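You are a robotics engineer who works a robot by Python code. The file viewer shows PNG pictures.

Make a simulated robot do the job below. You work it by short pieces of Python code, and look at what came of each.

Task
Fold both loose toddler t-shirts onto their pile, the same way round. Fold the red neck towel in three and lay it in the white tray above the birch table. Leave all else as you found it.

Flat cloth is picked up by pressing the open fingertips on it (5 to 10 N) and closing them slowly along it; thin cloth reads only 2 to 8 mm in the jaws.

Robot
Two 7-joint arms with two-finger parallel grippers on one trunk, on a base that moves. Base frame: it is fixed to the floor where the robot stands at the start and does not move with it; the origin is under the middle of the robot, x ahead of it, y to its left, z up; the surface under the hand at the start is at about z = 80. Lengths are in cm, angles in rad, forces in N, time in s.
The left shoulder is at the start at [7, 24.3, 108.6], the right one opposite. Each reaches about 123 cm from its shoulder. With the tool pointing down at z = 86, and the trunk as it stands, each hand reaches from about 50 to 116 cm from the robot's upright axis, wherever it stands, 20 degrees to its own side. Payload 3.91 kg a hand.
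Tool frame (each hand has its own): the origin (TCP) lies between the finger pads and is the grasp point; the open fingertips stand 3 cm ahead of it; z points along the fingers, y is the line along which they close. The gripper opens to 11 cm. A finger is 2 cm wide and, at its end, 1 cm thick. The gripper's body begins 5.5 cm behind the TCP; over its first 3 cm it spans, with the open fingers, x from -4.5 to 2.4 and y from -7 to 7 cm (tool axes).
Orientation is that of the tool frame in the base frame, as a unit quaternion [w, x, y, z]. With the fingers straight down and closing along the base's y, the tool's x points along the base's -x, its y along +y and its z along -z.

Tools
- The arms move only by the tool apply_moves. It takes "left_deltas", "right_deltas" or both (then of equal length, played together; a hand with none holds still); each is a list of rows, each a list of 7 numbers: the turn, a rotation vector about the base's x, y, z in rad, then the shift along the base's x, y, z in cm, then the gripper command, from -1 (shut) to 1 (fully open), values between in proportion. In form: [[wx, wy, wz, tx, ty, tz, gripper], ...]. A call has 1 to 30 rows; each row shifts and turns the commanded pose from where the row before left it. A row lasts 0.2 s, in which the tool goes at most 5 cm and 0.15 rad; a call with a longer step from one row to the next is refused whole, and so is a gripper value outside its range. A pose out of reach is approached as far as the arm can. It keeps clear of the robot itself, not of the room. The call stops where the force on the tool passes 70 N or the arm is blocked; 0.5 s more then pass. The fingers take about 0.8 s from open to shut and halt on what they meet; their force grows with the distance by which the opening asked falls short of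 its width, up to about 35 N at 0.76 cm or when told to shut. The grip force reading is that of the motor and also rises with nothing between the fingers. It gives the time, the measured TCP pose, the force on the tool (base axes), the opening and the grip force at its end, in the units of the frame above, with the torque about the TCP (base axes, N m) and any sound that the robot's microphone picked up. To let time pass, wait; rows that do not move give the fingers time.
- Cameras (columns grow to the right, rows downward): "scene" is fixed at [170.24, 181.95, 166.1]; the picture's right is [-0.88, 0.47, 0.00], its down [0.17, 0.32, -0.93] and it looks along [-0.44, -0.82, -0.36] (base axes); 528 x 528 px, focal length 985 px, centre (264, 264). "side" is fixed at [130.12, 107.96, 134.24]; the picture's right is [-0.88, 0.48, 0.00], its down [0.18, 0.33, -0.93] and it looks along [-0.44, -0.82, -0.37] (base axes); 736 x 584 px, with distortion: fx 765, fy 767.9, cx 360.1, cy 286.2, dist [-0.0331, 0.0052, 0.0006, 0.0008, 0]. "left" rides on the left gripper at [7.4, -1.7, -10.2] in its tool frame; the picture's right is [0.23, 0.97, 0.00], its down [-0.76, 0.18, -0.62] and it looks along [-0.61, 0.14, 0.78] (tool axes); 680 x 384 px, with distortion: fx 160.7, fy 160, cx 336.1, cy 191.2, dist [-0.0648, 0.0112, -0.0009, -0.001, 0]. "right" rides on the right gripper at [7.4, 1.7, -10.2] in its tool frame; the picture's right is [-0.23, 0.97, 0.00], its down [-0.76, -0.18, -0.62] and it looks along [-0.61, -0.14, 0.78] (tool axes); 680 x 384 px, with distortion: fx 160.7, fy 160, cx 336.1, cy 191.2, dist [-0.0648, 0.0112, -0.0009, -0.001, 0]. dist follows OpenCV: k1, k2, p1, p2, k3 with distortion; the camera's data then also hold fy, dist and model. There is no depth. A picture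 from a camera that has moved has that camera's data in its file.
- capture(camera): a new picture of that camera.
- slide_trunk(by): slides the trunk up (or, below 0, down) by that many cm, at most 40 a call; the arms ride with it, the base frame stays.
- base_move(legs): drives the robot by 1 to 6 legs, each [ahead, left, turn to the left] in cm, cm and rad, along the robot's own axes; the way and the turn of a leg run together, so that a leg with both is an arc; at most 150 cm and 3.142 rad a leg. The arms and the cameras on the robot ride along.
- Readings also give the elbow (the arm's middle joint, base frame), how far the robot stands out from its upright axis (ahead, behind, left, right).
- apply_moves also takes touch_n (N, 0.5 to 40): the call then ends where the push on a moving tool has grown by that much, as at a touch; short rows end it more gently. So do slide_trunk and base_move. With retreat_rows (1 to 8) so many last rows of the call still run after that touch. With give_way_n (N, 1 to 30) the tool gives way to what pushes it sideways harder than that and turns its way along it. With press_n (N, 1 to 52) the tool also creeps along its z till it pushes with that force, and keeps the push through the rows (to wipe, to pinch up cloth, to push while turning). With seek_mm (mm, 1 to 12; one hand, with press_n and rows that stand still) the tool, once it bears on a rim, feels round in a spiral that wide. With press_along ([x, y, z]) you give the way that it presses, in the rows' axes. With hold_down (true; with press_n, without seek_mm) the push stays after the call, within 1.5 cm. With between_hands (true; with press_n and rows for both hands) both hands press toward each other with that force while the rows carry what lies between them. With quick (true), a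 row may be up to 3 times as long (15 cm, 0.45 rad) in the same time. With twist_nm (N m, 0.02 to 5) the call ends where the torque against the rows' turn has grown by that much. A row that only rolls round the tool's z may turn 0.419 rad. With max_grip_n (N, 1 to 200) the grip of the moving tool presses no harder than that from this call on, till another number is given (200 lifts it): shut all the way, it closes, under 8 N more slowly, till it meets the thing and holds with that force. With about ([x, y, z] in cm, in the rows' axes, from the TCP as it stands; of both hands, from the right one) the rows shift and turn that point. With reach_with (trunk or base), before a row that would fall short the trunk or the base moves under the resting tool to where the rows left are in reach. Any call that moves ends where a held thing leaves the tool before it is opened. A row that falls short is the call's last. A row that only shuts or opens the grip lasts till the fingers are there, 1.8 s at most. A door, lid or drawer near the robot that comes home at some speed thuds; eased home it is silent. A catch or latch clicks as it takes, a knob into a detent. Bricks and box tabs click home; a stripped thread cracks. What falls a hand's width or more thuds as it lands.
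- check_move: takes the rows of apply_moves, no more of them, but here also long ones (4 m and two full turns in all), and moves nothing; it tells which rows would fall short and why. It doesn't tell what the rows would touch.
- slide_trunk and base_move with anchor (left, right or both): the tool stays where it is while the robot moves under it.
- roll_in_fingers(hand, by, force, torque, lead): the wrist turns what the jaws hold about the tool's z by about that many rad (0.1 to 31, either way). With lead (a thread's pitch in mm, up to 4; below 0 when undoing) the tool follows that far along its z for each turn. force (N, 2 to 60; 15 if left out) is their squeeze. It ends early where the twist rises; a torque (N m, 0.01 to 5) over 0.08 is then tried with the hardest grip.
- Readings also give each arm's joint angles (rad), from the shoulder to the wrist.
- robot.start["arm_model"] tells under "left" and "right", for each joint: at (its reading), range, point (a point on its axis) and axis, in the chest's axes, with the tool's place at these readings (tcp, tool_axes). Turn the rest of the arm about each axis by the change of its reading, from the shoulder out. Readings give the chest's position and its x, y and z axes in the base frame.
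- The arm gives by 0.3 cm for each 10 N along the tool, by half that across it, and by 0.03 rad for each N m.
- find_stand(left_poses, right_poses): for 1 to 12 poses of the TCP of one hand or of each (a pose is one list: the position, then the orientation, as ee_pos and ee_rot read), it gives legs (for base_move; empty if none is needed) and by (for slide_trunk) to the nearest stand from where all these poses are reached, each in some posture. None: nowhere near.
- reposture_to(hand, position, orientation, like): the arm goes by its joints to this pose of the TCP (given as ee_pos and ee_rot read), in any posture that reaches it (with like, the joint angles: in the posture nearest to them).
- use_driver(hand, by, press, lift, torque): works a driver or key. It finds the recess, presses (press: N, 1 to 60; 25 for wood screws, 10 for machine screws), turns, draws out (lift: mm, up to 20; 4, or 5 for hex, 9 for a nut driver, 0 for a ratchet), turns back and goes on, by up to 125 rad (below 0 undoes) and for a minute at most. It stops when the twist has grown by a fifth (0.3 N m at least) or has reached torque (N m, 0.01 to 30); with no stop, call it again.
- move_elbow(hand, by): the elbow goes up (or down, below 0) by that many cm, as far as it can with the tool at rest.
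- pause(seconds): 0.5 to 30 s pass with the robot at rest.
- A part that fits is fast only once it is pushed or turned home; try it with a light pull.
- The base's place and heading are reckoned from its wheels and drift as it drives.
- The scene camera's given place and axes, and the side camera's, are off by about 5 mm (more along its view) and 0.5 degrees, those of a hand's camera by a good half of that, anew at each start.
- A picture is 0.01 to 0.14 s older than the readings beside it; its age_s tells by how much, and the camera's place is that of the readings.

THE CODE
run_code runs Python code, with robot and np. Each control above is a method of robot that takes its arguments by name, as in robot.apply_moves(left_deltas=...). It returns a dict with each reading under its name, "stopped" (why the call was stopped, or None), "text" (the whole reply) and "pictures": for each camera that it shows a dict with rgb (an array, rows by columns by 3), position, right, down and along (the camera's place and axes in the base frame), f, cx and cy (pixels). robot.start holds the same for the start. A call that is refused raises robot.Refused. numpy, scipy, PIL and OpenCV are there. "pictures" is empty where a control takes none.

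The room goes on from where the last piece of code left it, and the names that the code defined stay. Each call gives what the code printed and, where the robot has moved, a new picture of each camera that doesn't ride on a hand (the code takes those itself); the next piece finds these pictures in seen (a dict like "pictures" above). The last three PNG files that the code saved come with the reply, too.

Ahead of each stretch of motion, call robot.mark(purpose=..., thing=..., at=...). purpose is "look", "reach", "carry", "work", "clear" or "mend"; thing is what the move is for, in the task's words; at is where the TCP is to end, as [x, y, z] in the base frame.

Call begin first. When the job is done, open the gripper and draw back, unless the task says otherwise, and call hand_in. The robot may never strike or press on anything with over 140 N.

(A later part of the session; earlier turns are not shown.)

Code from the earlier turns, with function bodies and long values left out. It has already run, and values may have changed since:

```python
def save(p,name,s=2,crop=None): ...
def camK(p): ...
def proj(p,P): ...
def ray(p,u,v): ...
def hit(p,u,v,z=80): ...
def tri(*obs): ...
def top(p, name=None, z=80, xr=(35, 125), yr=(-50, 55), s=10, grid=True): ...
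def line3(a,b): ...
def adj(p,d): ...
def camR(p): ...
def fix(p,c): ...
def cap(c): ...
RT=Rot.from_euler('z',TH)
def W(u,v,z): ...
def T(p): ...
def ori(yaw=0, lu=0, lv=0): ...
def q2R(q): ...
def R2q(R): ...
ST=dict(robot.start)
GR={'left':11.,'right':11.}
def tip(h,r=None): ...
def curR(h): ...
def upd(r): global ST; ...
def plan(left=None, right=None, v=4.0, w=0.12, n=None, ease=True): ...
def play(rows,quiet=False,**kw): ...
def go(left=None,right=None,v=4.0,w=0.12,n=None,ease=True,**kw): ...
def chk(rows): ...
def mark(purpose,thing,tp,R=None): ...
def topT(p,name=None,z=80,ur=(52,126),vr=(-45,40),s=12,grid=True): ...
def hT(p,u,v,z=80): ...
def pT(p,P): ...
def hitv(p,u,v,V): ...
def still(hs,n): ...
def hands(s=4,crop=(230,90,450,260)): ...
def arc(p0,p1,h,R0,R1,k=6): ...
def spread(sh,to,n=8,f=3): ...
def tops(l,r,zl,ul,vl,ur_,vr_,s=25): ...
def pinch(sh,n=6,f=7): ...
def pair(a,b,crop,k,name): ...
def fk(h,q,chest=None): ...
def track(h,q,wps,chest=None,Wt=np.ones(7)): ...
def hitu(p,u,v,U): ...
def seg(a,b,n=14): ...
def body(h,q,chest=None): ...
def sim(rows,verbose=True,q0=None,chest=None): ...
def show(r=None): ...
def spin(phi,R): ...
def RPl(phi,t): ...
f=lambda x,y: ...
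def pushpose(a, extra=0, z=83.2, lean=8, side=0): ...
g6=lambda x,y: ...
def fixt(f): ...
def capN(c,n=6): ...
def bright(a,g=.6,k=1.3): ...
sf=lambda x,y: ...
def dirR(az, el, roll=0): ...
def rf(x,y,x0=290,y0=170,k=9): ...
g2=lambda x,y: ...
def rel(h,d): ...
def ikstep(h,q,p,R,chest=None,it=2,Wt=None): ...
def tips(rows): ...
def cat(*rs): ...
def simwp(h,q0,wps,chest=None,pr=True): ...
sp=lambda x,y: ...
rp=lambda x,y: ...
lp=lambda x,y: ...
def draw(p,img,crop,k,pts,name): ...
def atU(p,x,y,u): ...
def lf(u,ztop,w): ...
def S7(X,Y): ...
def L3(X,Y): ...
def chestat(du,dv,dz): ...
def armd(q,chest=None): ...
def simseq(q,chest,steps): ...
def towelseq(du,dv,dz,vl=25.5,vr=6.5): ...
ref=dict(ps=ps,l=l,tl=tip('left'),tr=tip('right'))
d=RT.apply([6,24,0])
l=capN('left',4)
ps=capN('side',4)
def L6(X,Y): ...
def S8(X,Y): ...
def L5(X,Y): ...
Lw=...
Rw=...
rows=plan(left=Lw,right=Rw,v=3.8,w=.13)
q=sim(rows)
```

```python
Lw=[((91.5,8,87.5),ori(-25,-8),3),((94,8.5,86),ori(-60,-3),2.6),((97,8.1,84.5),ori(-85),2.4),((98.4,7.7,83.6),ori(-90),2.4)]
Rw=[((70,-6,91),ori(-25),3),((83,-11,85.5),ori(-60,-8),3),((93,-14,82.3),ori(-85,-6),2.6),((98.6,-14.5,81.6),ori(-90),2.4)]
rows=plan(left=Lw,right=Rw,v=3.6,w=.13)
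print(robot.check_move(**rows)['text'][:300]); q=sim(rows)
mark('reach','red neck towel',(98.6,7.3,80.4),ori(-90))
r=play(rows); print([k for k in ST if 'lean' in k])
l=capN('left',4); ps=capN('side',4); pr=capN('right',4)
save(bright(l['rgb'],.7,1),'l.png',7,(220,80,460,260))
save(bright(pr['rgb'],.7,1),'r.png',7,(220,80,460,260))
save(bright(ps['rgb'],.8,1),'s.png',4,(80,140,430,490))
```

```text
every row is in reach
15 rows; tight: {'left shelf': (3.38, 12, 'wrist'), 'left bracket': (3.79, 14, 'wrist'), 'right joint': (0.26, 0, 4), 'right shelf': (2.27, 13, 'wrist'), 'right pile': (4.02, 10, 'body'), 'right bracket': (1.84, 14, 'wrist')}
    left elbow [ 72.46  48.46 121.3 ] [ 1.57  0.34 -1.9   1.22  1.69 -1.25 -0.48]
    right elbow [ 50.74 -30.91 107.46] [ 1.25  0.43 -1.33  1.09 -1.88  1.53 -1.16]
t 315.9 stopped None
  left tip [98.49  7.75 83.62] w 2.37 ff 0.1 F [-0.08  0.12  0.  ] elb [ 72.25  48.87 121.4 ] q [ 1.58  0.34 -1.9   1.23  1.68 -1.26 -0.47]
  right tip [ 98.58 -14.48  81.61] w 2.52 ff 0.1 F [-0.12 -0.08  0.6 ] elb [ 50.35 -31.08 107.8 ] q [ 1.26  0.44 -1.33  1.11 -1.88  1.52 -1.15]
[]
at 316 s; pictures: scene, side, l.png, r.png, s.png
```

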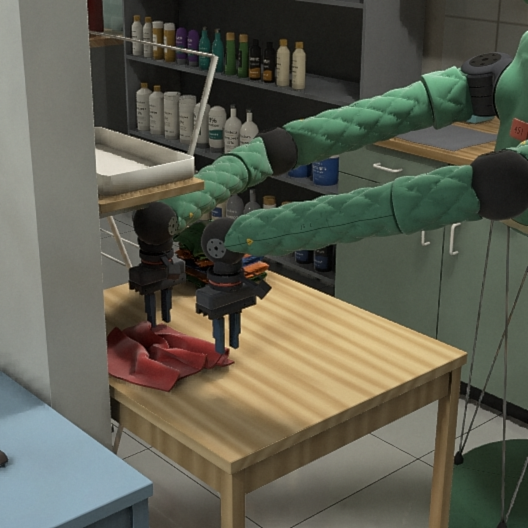

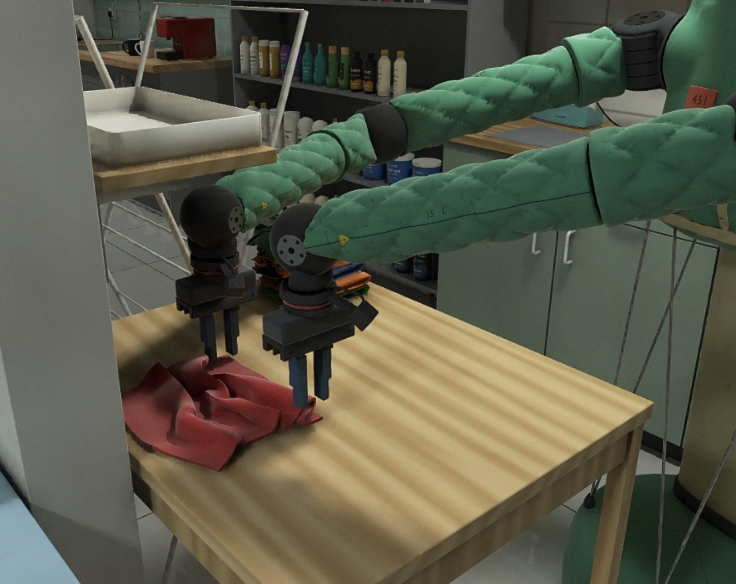

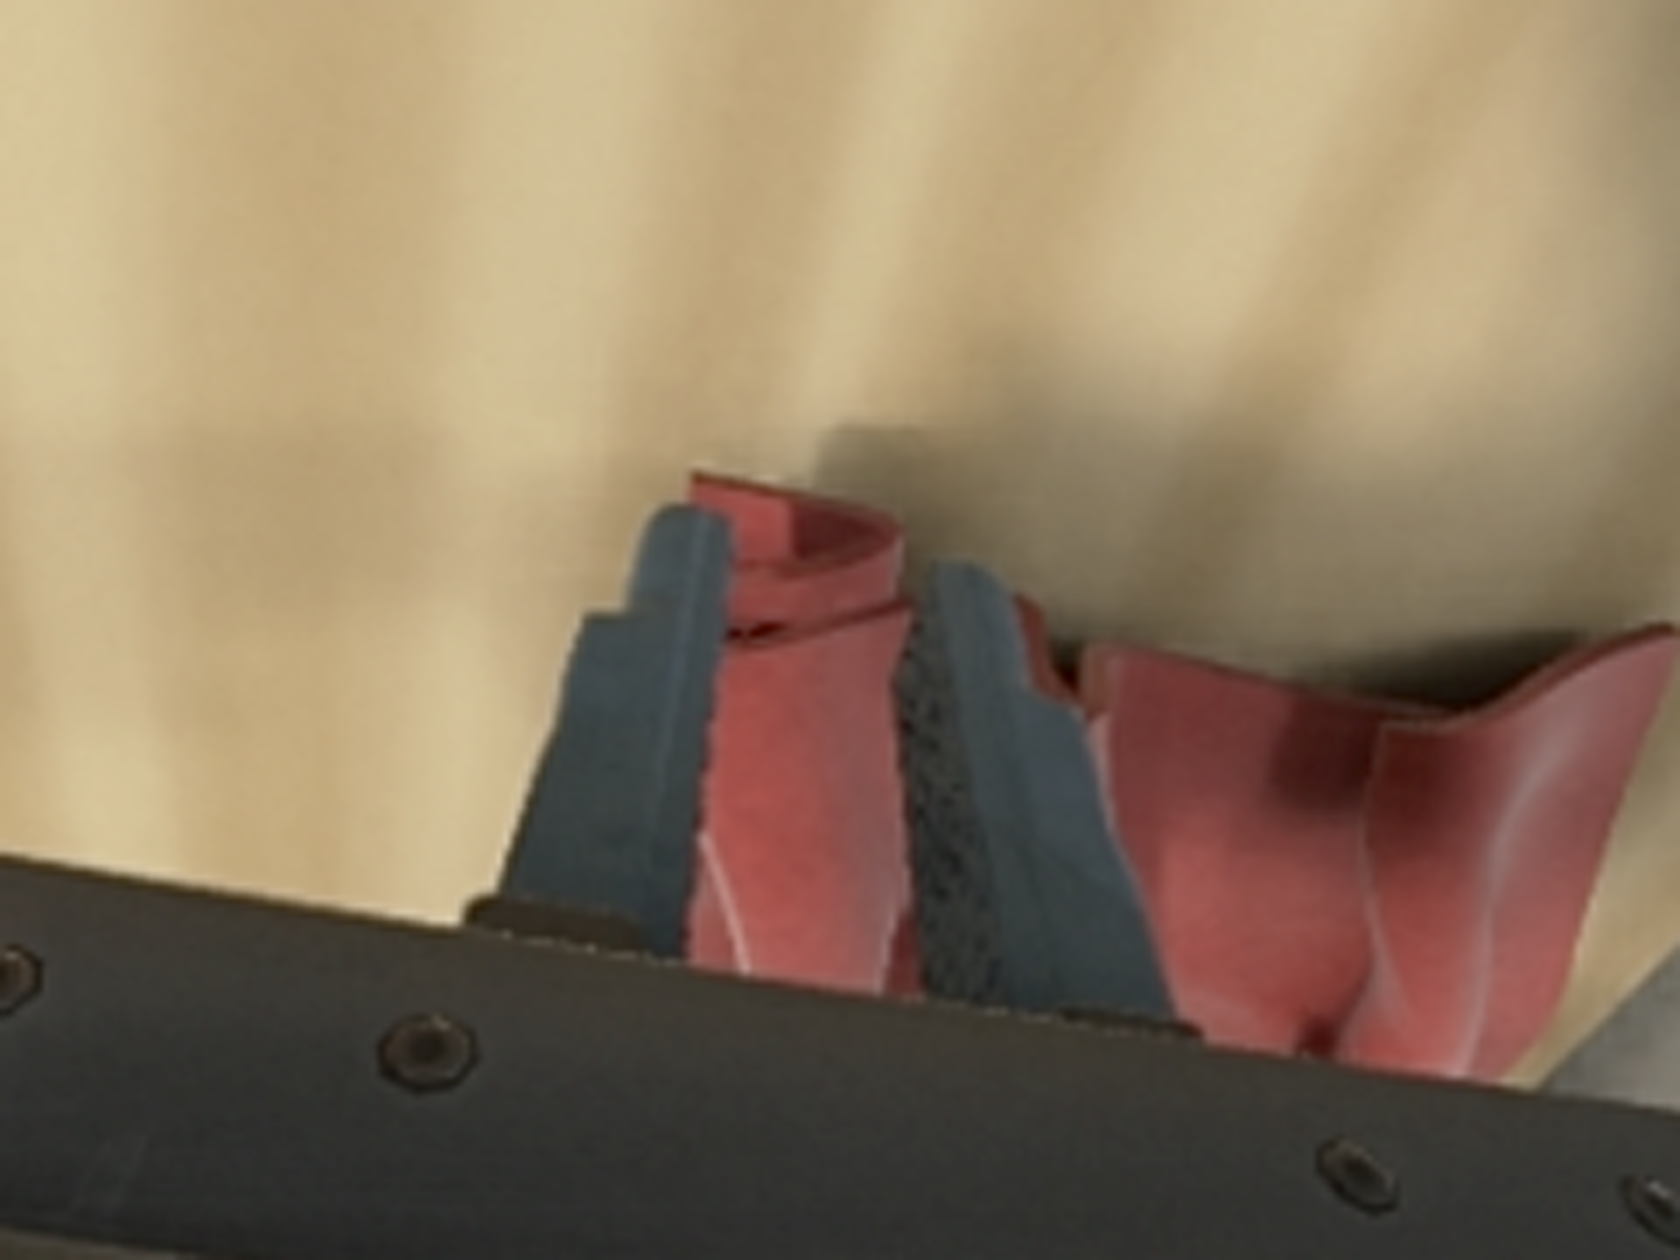

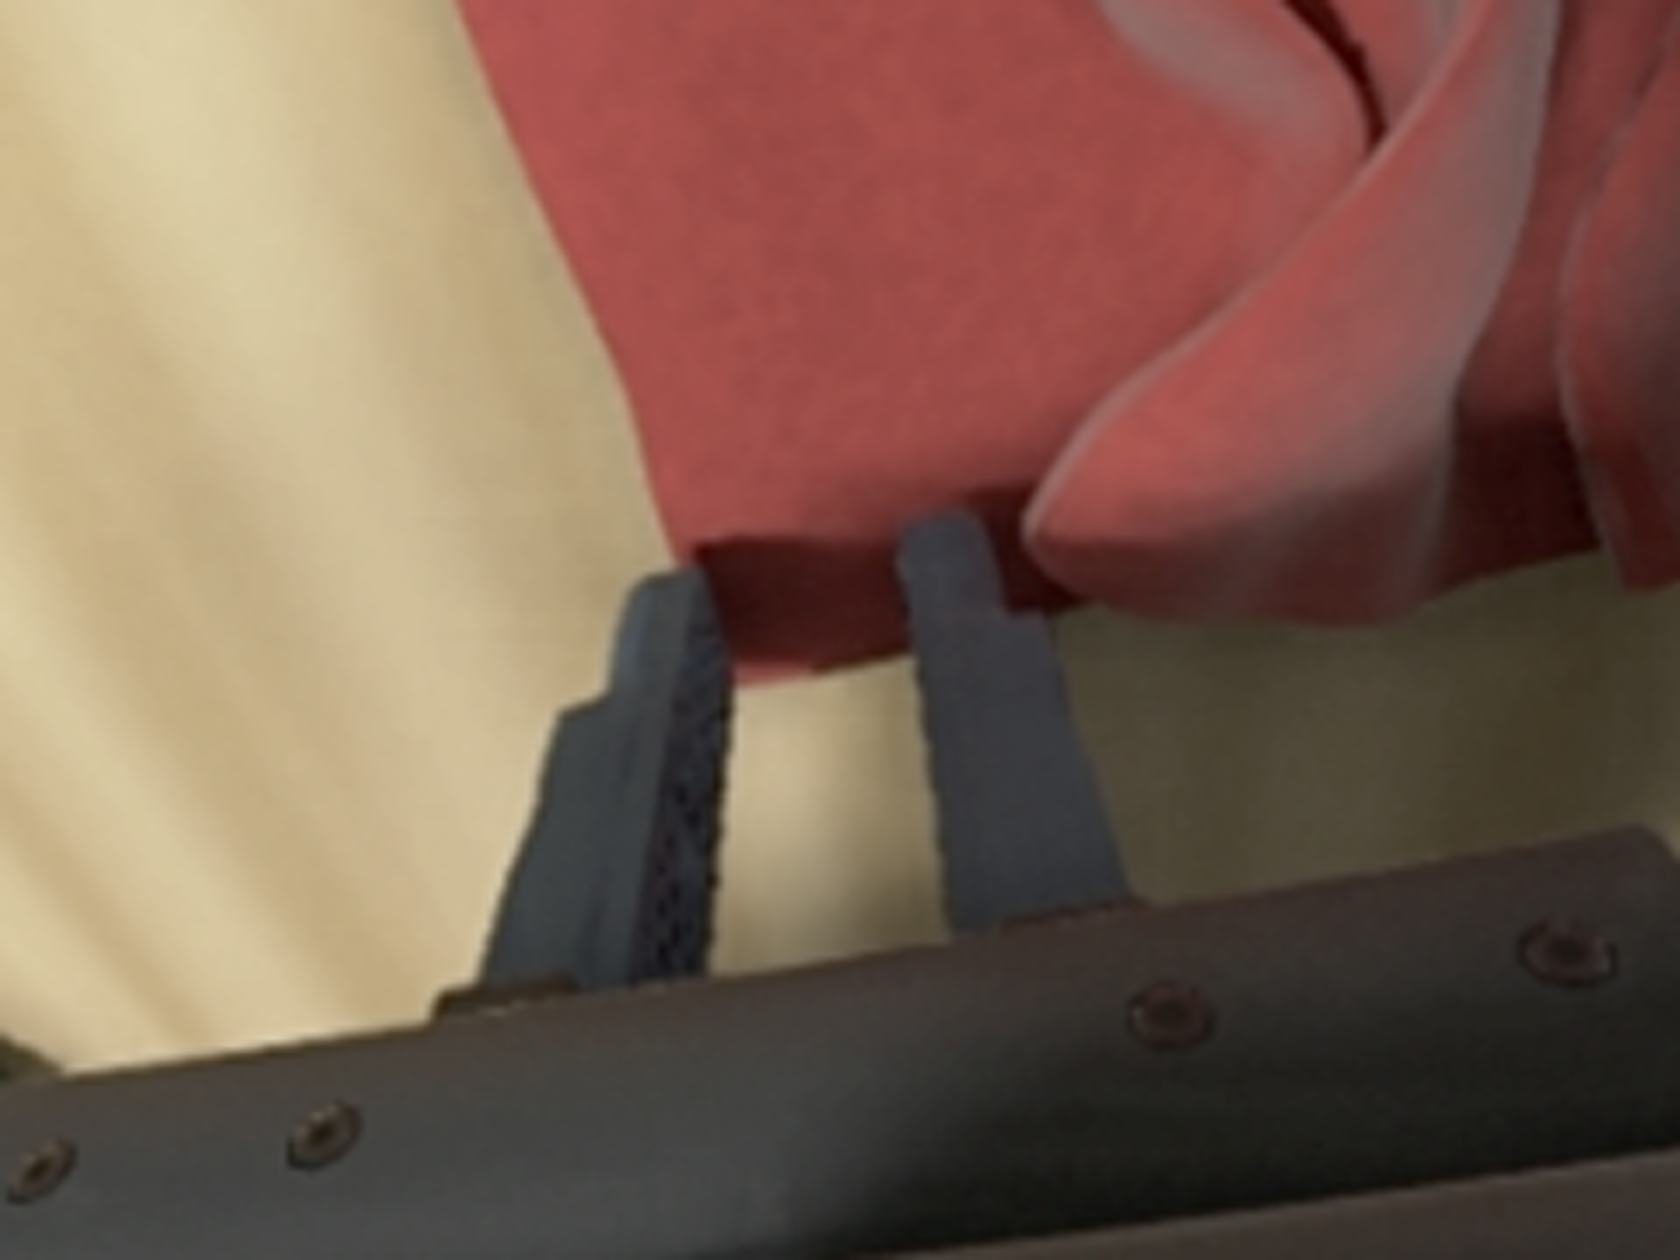

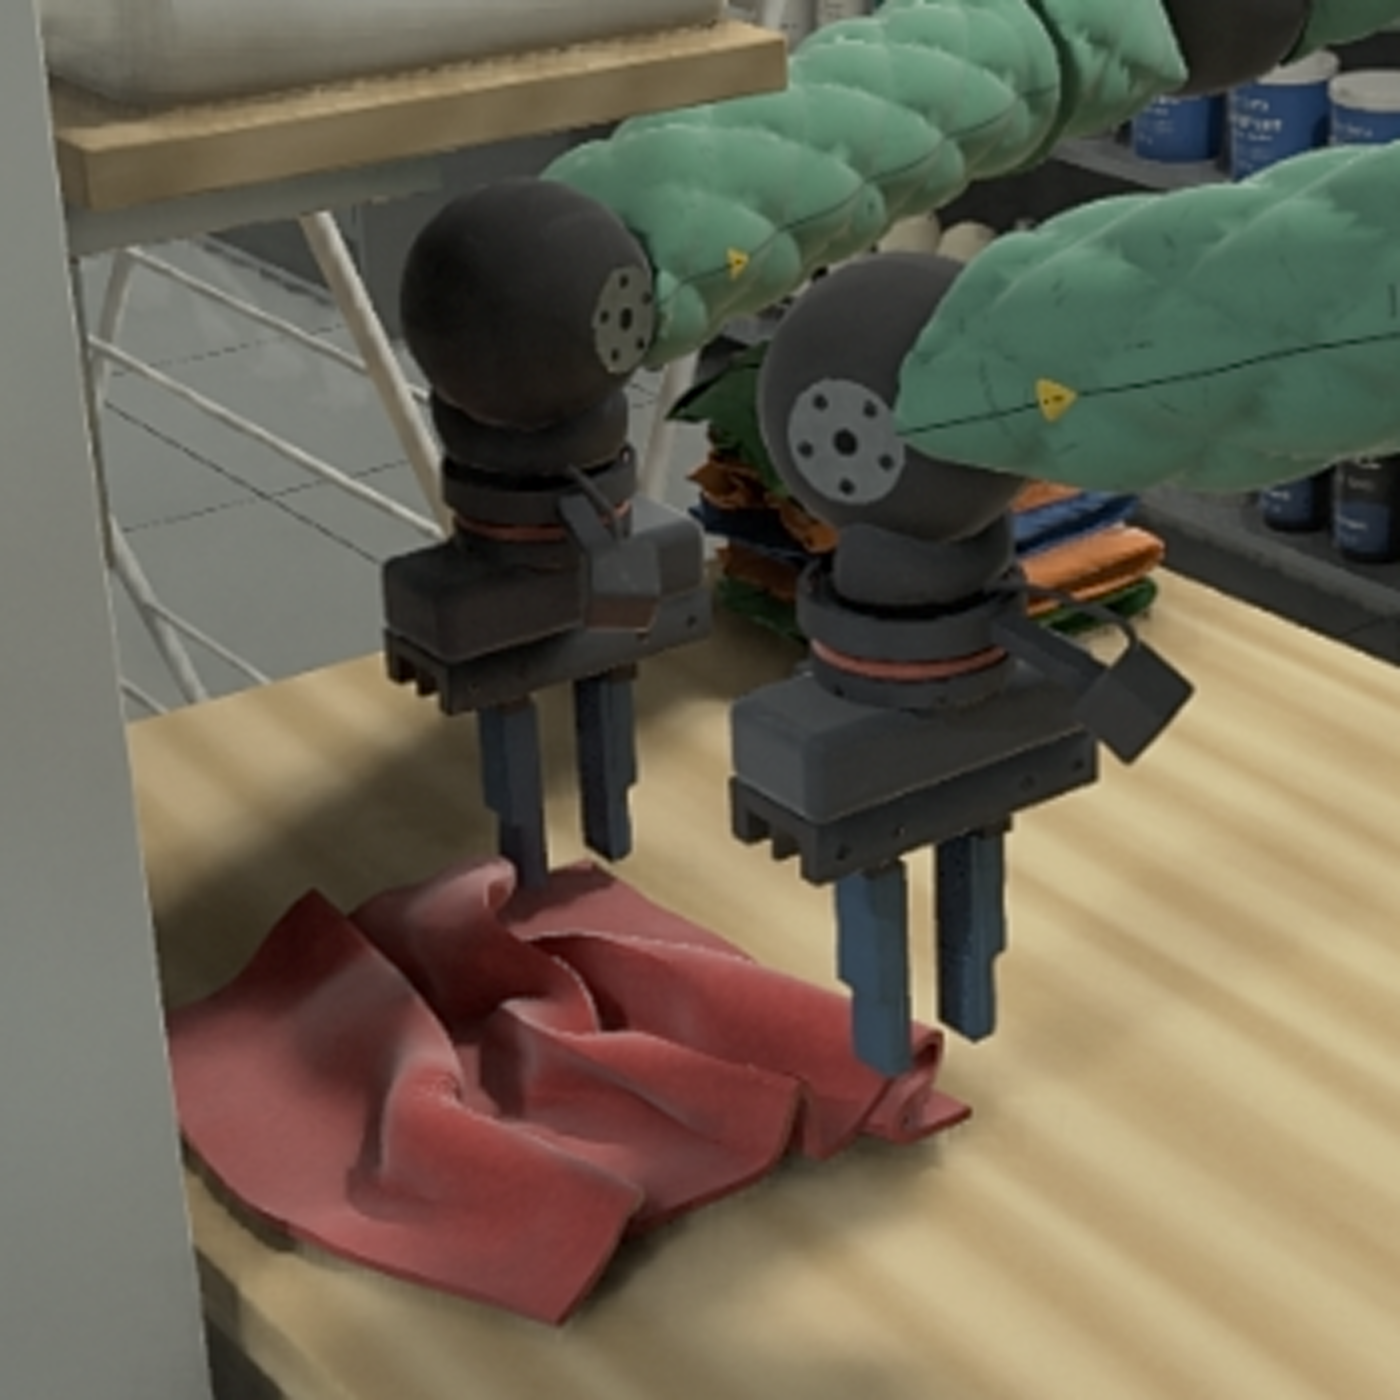

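```python
def L7(X,Y): return (l,220+X/7,80+Y/7)
def R7(X,Y): return (pr,220+X/7,80+Y/7)
for nm,P,zs in [('corner',(692,474),[80.0,80.3]),('strip end',(850,505),[80.0,80.3]),('bend',(903,540),[80.5,81,81.5]),('lower leg',(790,570),[80.5,81,81.5]),('lower leg2',(735,572),[81,81.5,82]),('upper',(740,645),[82,82.5,83]),('upper2',(910,603),[80.5,81,82])]:
    print(nm,[np.round(hT(*L7(*P),z),2) for z in zs])
print('right: near edge',[np.round(hT(*R7(*P),80.2),2) for P in [(458,0),(620,380),(680,555)]],'side edge',[np.round(hT(*R7(*P),80.2),2) for P in [(740,686),(905,655)]])
save(bright(ps['rgb'],.6,1.1),'s.png',22,(270,380,340,440))
save(bright(l['rgb'],.6,1.1),'l.png',20,(300,135,380,195))
```

```text
corner [array([96.62,  7.52, 80.  ]), array([96.63,  7.66, 80.3 ])]
strip end [array([99.11,  7.58, 80.  ]), array([99.07,  7.71, 80.3 ])]
bend [array([99.98,  7.42, 80.5 ]), array([99.88,  7.65, 81.  ]), array([99.79,  7.89, 81.5 ])]
lower leg [array([98.4 ,  6.51, 80.5 ]), array([98.35,  6.77, 81.  ]), array([98.3 ,  7.03, 81.5 ])]
lower leg2 [array([97.54,  6.55, 81.  ]), array([97.52,  6.82, 81.5 ]), array([97.5 ,  7.08, 82.  ])]
upper [array([97.8,  5.9, 82. ]), array([97.77,  6.21, 82.5 ]), array([97.74,  6.52, 83.  ])]
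upper2 [array([100.39,   6.38,  80.5 ]), array([100.28,   6.64,  81.  ]), array([100.07,   7.17,  82.  ])]
right: near edge [array([96.31, -6.8 , 80.2 ]), array([ 96.67, -11.21,  80.2 ]), array([ 96.69, -13.8 ,  80.2 ])] side edge [array([ 96.93, -16.17,  80.2 ]), array([ 99.51, -16.18,  80.2 ])]
at 316 s; pictures: s.png, l.png
```

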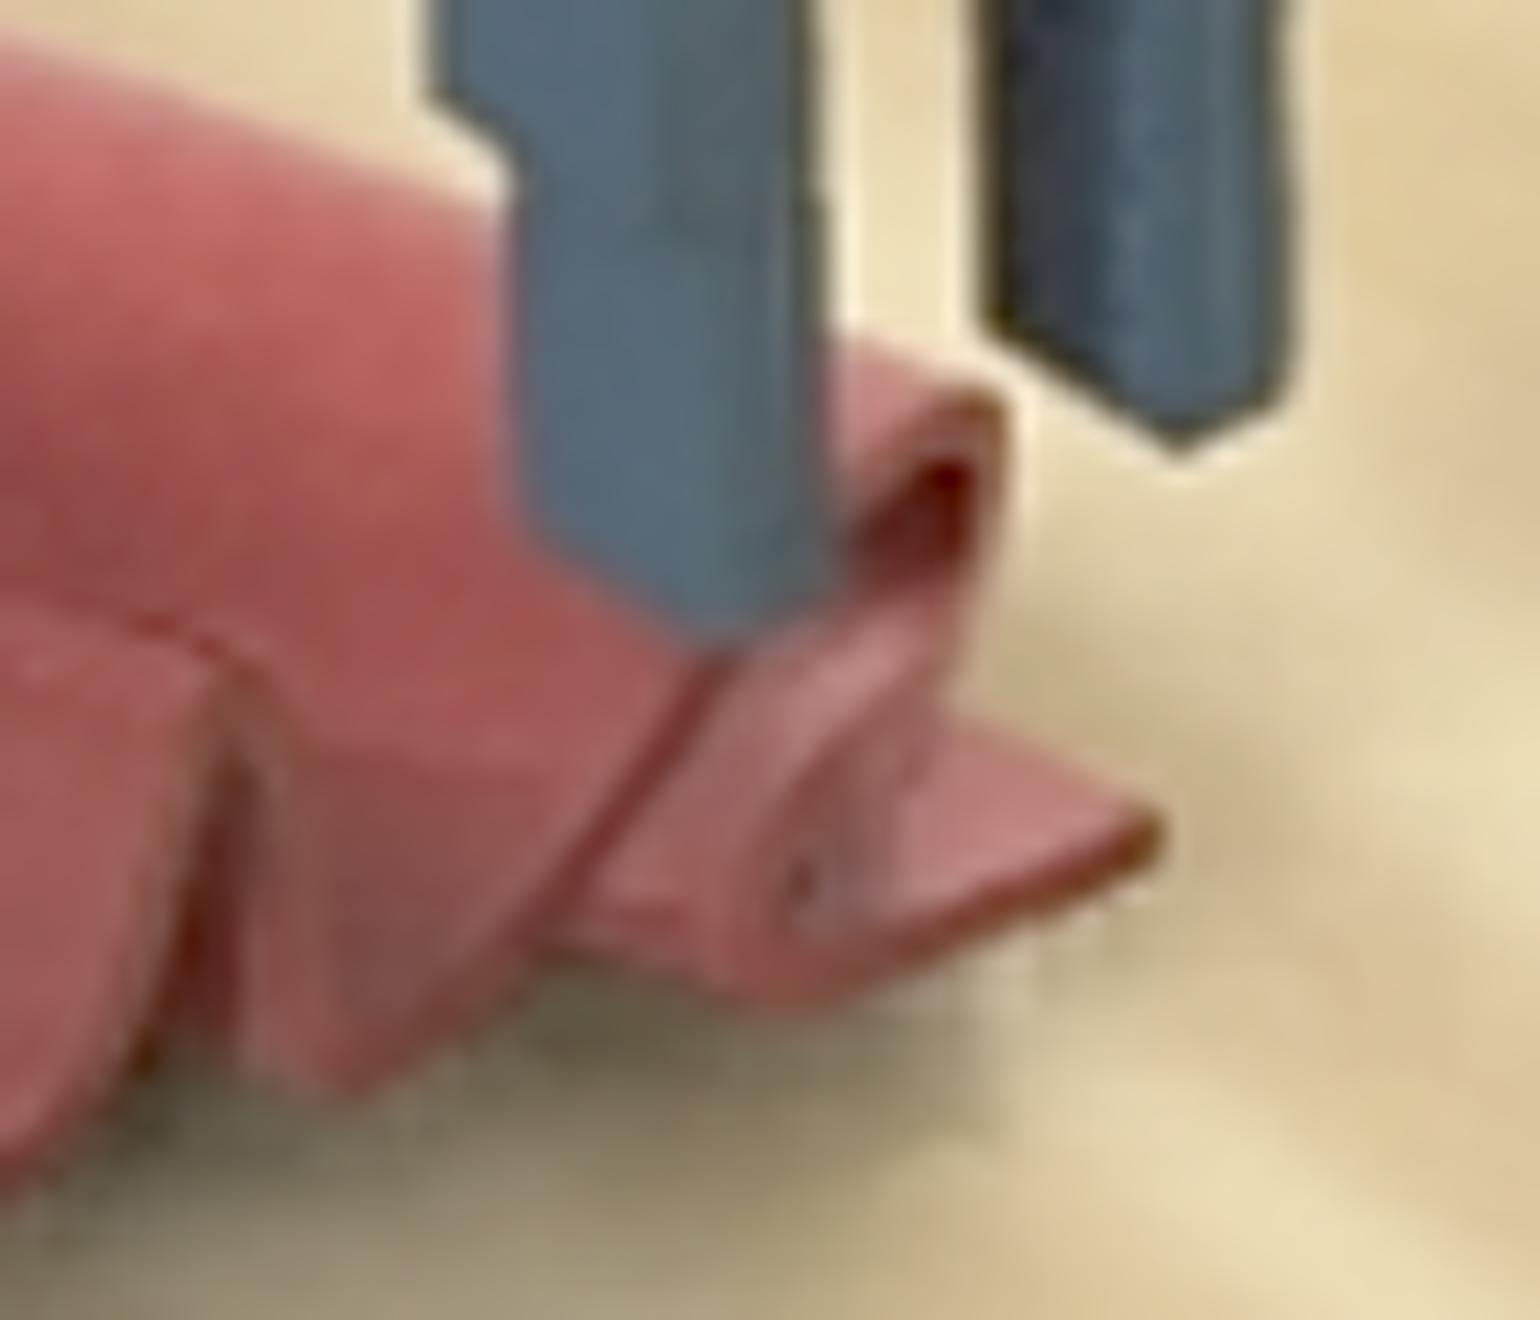

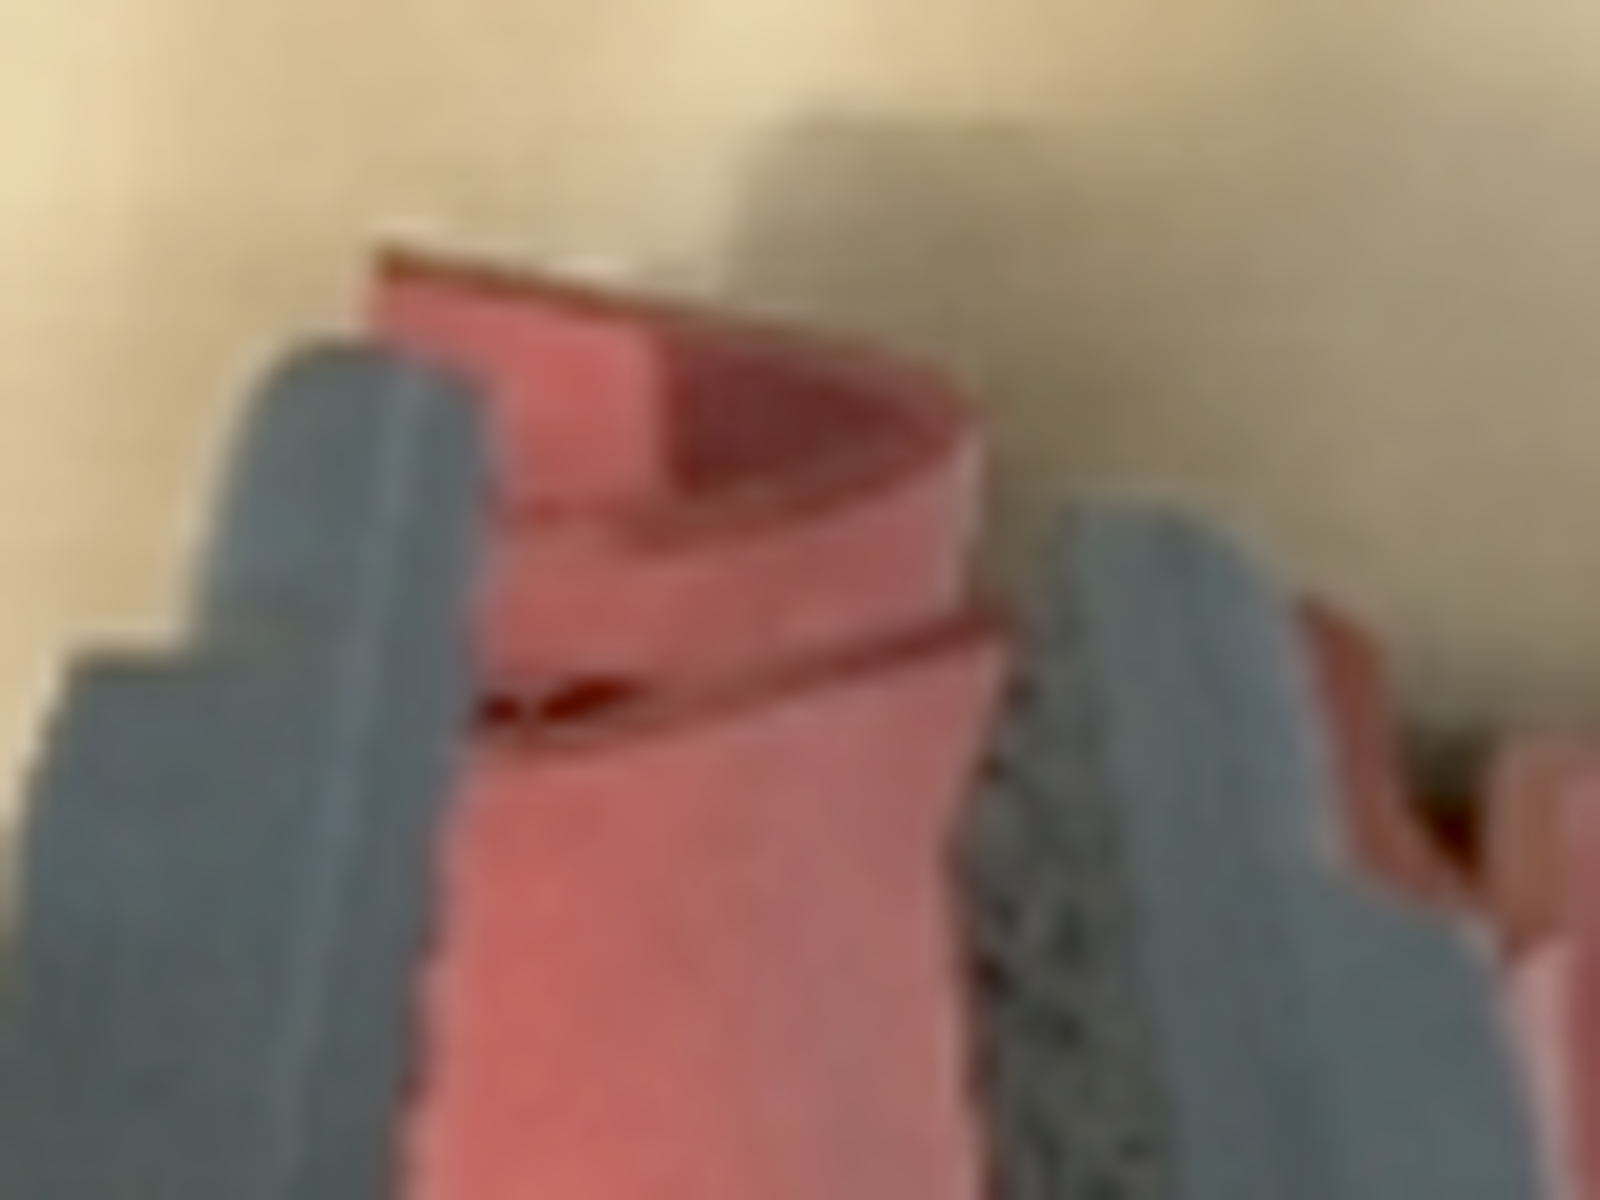

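```python
Lw=[((95.6,7.8,83.0),ori(-90),2.4),((94.7,7.3,81.2),ori(-90),2.4),((95.6,7.2,80.7),ori(-90),2.4)]
Rw=[((98.7,-14.5,81.4),ori(-90),2.5),((98.8,-14.5,81.0),ori(-90),2.5),((98.85,-14.5,80.7),ori(-90),2.5)]
rows=plan(left=Lw,right=Rw,v=1.3)
play(rows,quiet=True)
play(still(['left','right'],3),press_n=7)
l=capN('left',3); ps=capN('side',3); pr=capN('right',3)
save(bright(l['rgb'],.7,1),'l.png',9,(270,110,430,230))
save(bright(pr['rgb'],.7,1),'r.png',7,(270,110,430,230))
save(bright(ps['rgb'],.6,1.1),'s.png',16,(270,375,360,445))
```

```text
t 319.5 stopped None
  left tip [95.58  7.3  80.38] w 2.34 ff 0.1 F [-0.39  1.01  3.9 ] elb [ 72.11  49.2  120.1 ] q [ 1.55  0.35 -1.92  1.29  1.63 -1.22 -0.4 ]
  right tip [ 98.81 -14.42  80.45] w 2.49 ff 0.1 F [-0.5 -0.4  6.2] elb [ 50.6  -30.42 107.5 ] q [ 1.25  0.42 -1.34  1.07 -1.88  1.51 -1.17]
at 320 s; pictures: scene, side, l.png, r.png, s.png
```

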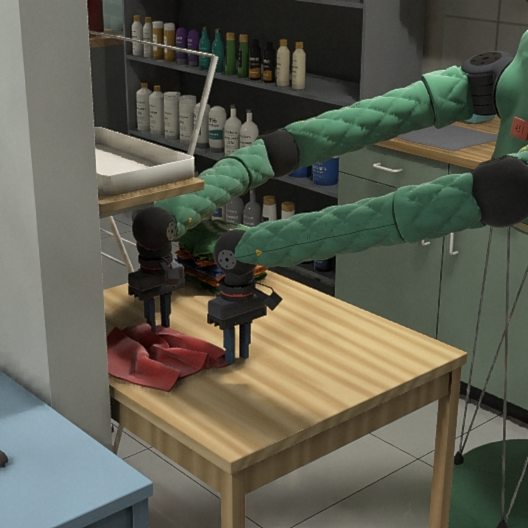

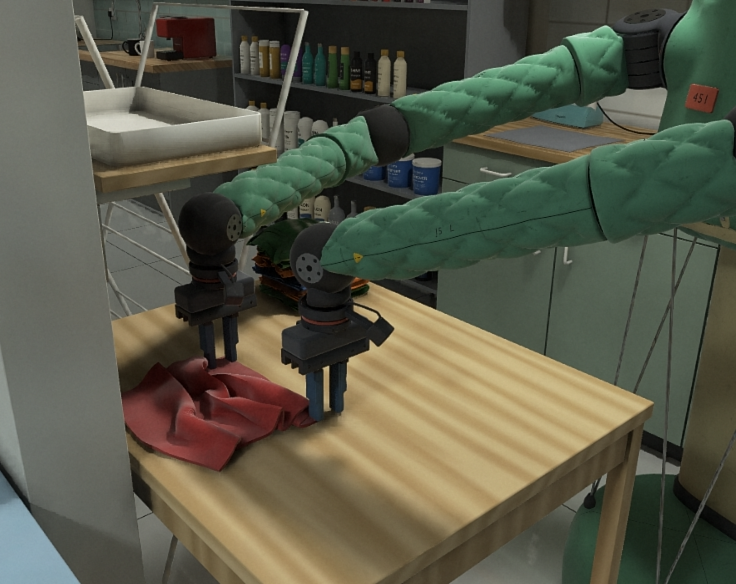

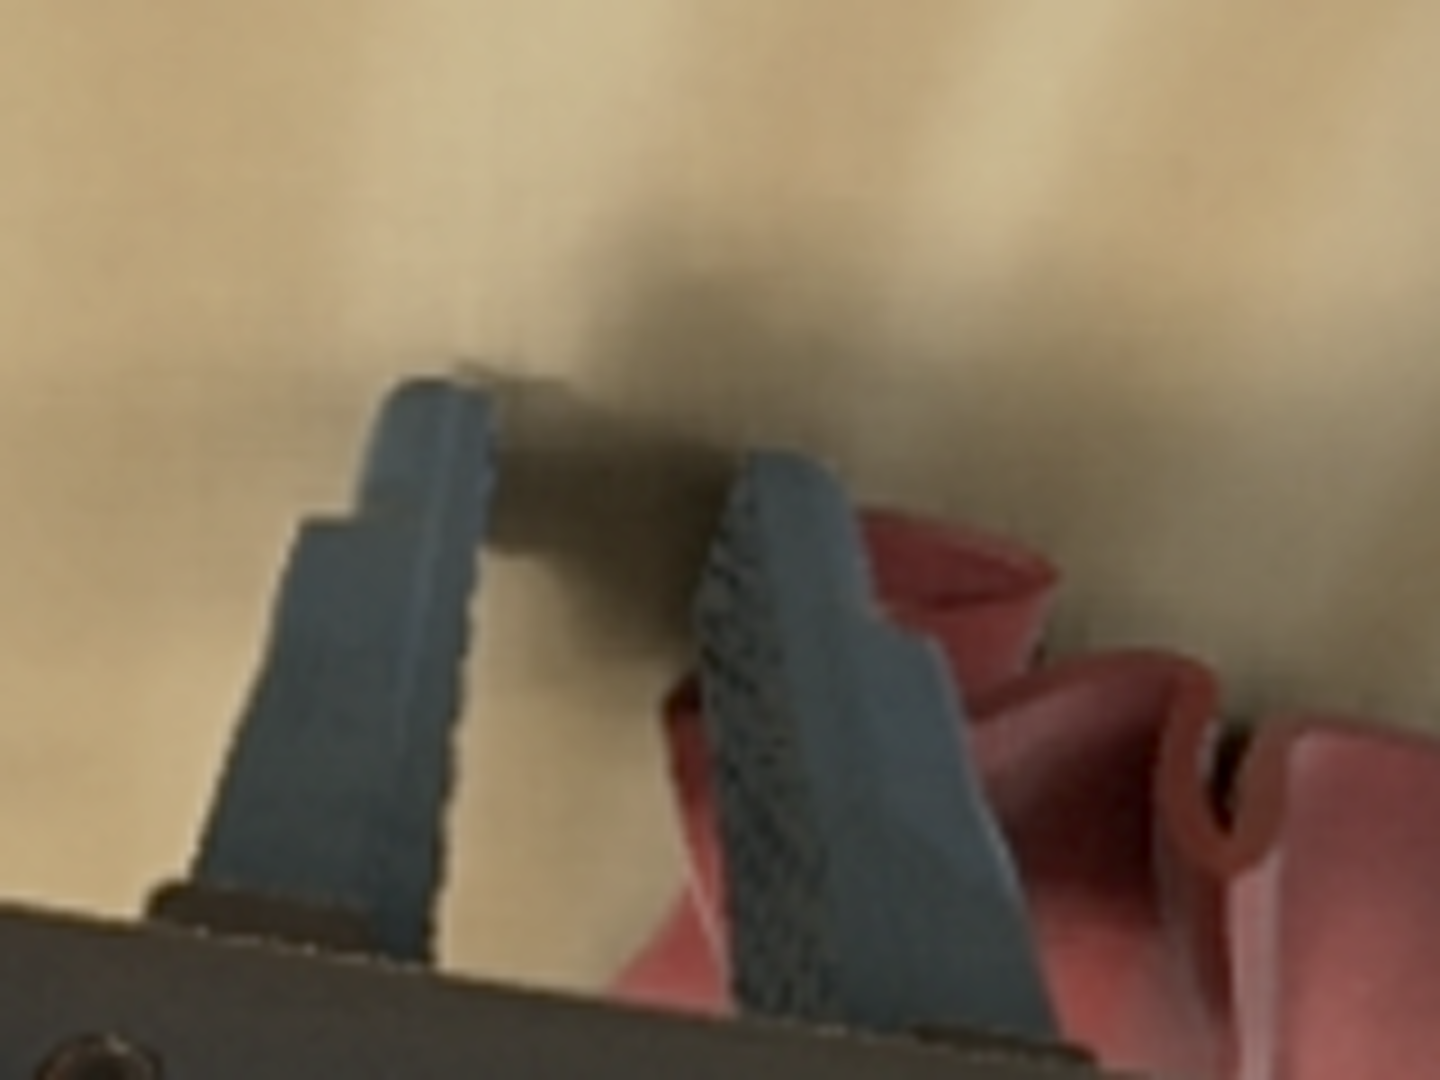

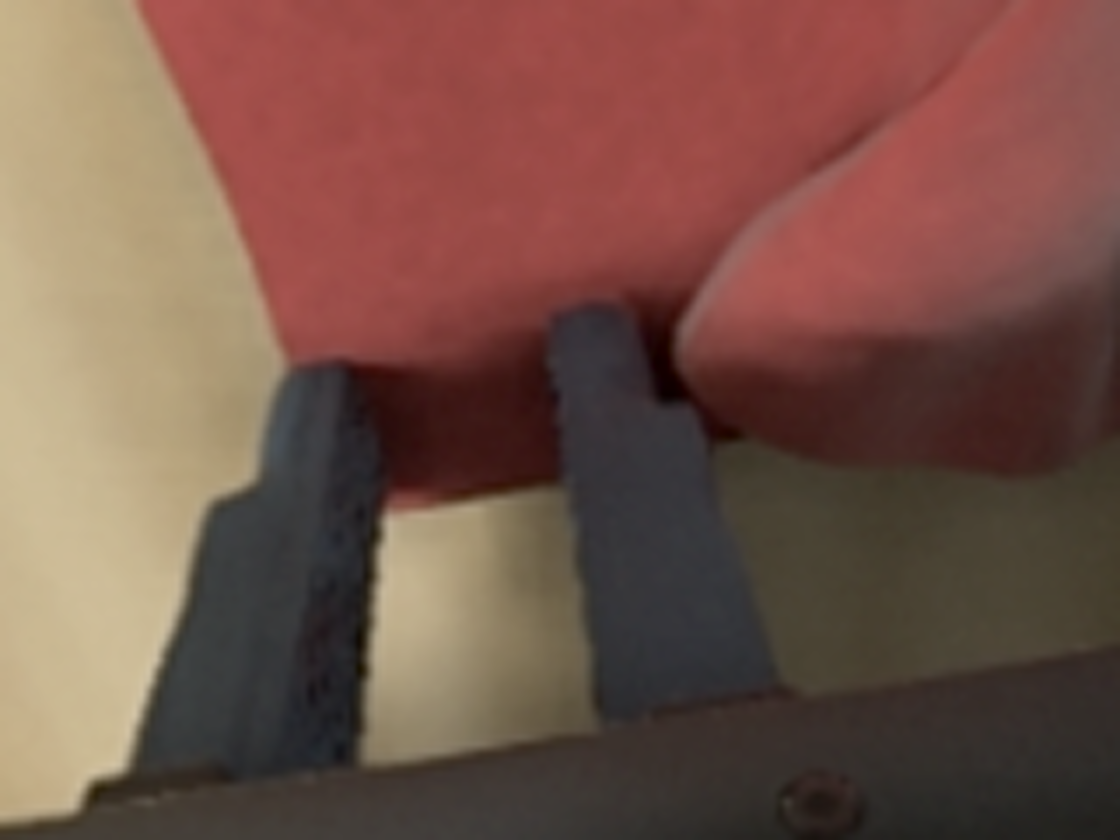

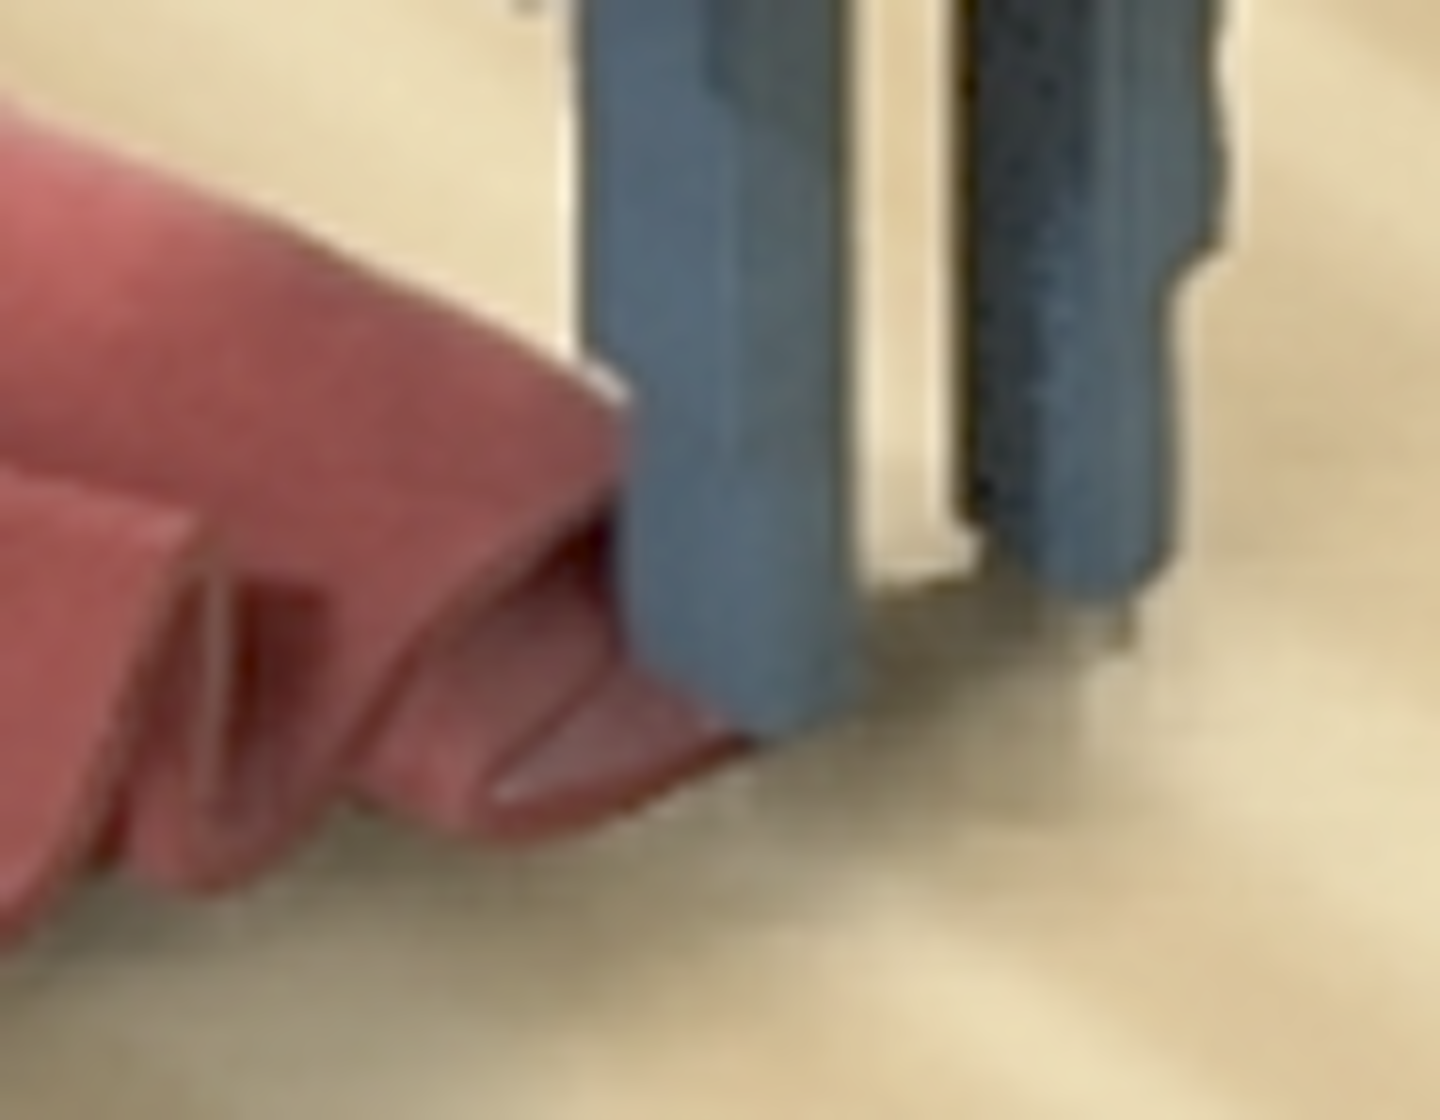

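```python
mark('work','red neck towel',(88.6,7.4,80.4),ori(-90))
n=6;g=GR['right'];k=np.r_[np.ones(n),.3,.3];k/=k.sum()
dl=RT.apply([-2.0,0,0]);dr=RT.apply([-.6,0,0])
rows={'right_deltas':[[0,0,0,*(dr*k[i]),max(0,g*(1-i/n))/5.5-1] for i in range(n+2)],'left_deltas':[[0,0,0,*(dl/8),GR['left']/5.5-1]]*8}
dl=RT.apply([-1.0,.04,0]);dr=RT.apply([-1.1,0,0])
rows=cat(rows,{'left_deltas':[[0,0,0,*dl,GR['left']/5.5-1]]*5,'right_deltas':[[0,0,0,*dr,-1]]*5})
play(rows,press_n=6)
l=capN('left',3); ps=capN('side',3); pr=capN('right',3)
save(bright(l['rgb'],.7,1),'l.png',7,(270,90,490,250))
save(bright(pr['rgb'],.7,1),'r.png',5,(250,70,490,230))
save(bright(ps['rgb'],.6,1.1),'s.png',6,(110,320,400,485))
```

```text
t 322.6 stopped None
  left tip [88.7   7.41 80.2 ] w 2.37 ff 0.4 F [1.18 0.25 6.  ] elb [ 71.92  52.02 120.5 ] q [ 1.55  0.4  -1.92  1.49  1.56 -1.21 -0.25]
  right tip [ 92.81 -14.48  80.42] w 0.0 ff 1.7 F [1.23 0.44 6.4 ] elb [ 46.53 -35.36 106.7 ] q [ 1.22  0.54 -1.34  1.3  -1.88  1.52 -1.06]
at 323 s; pictures: scene, side, l.png, r.png, s.png
```

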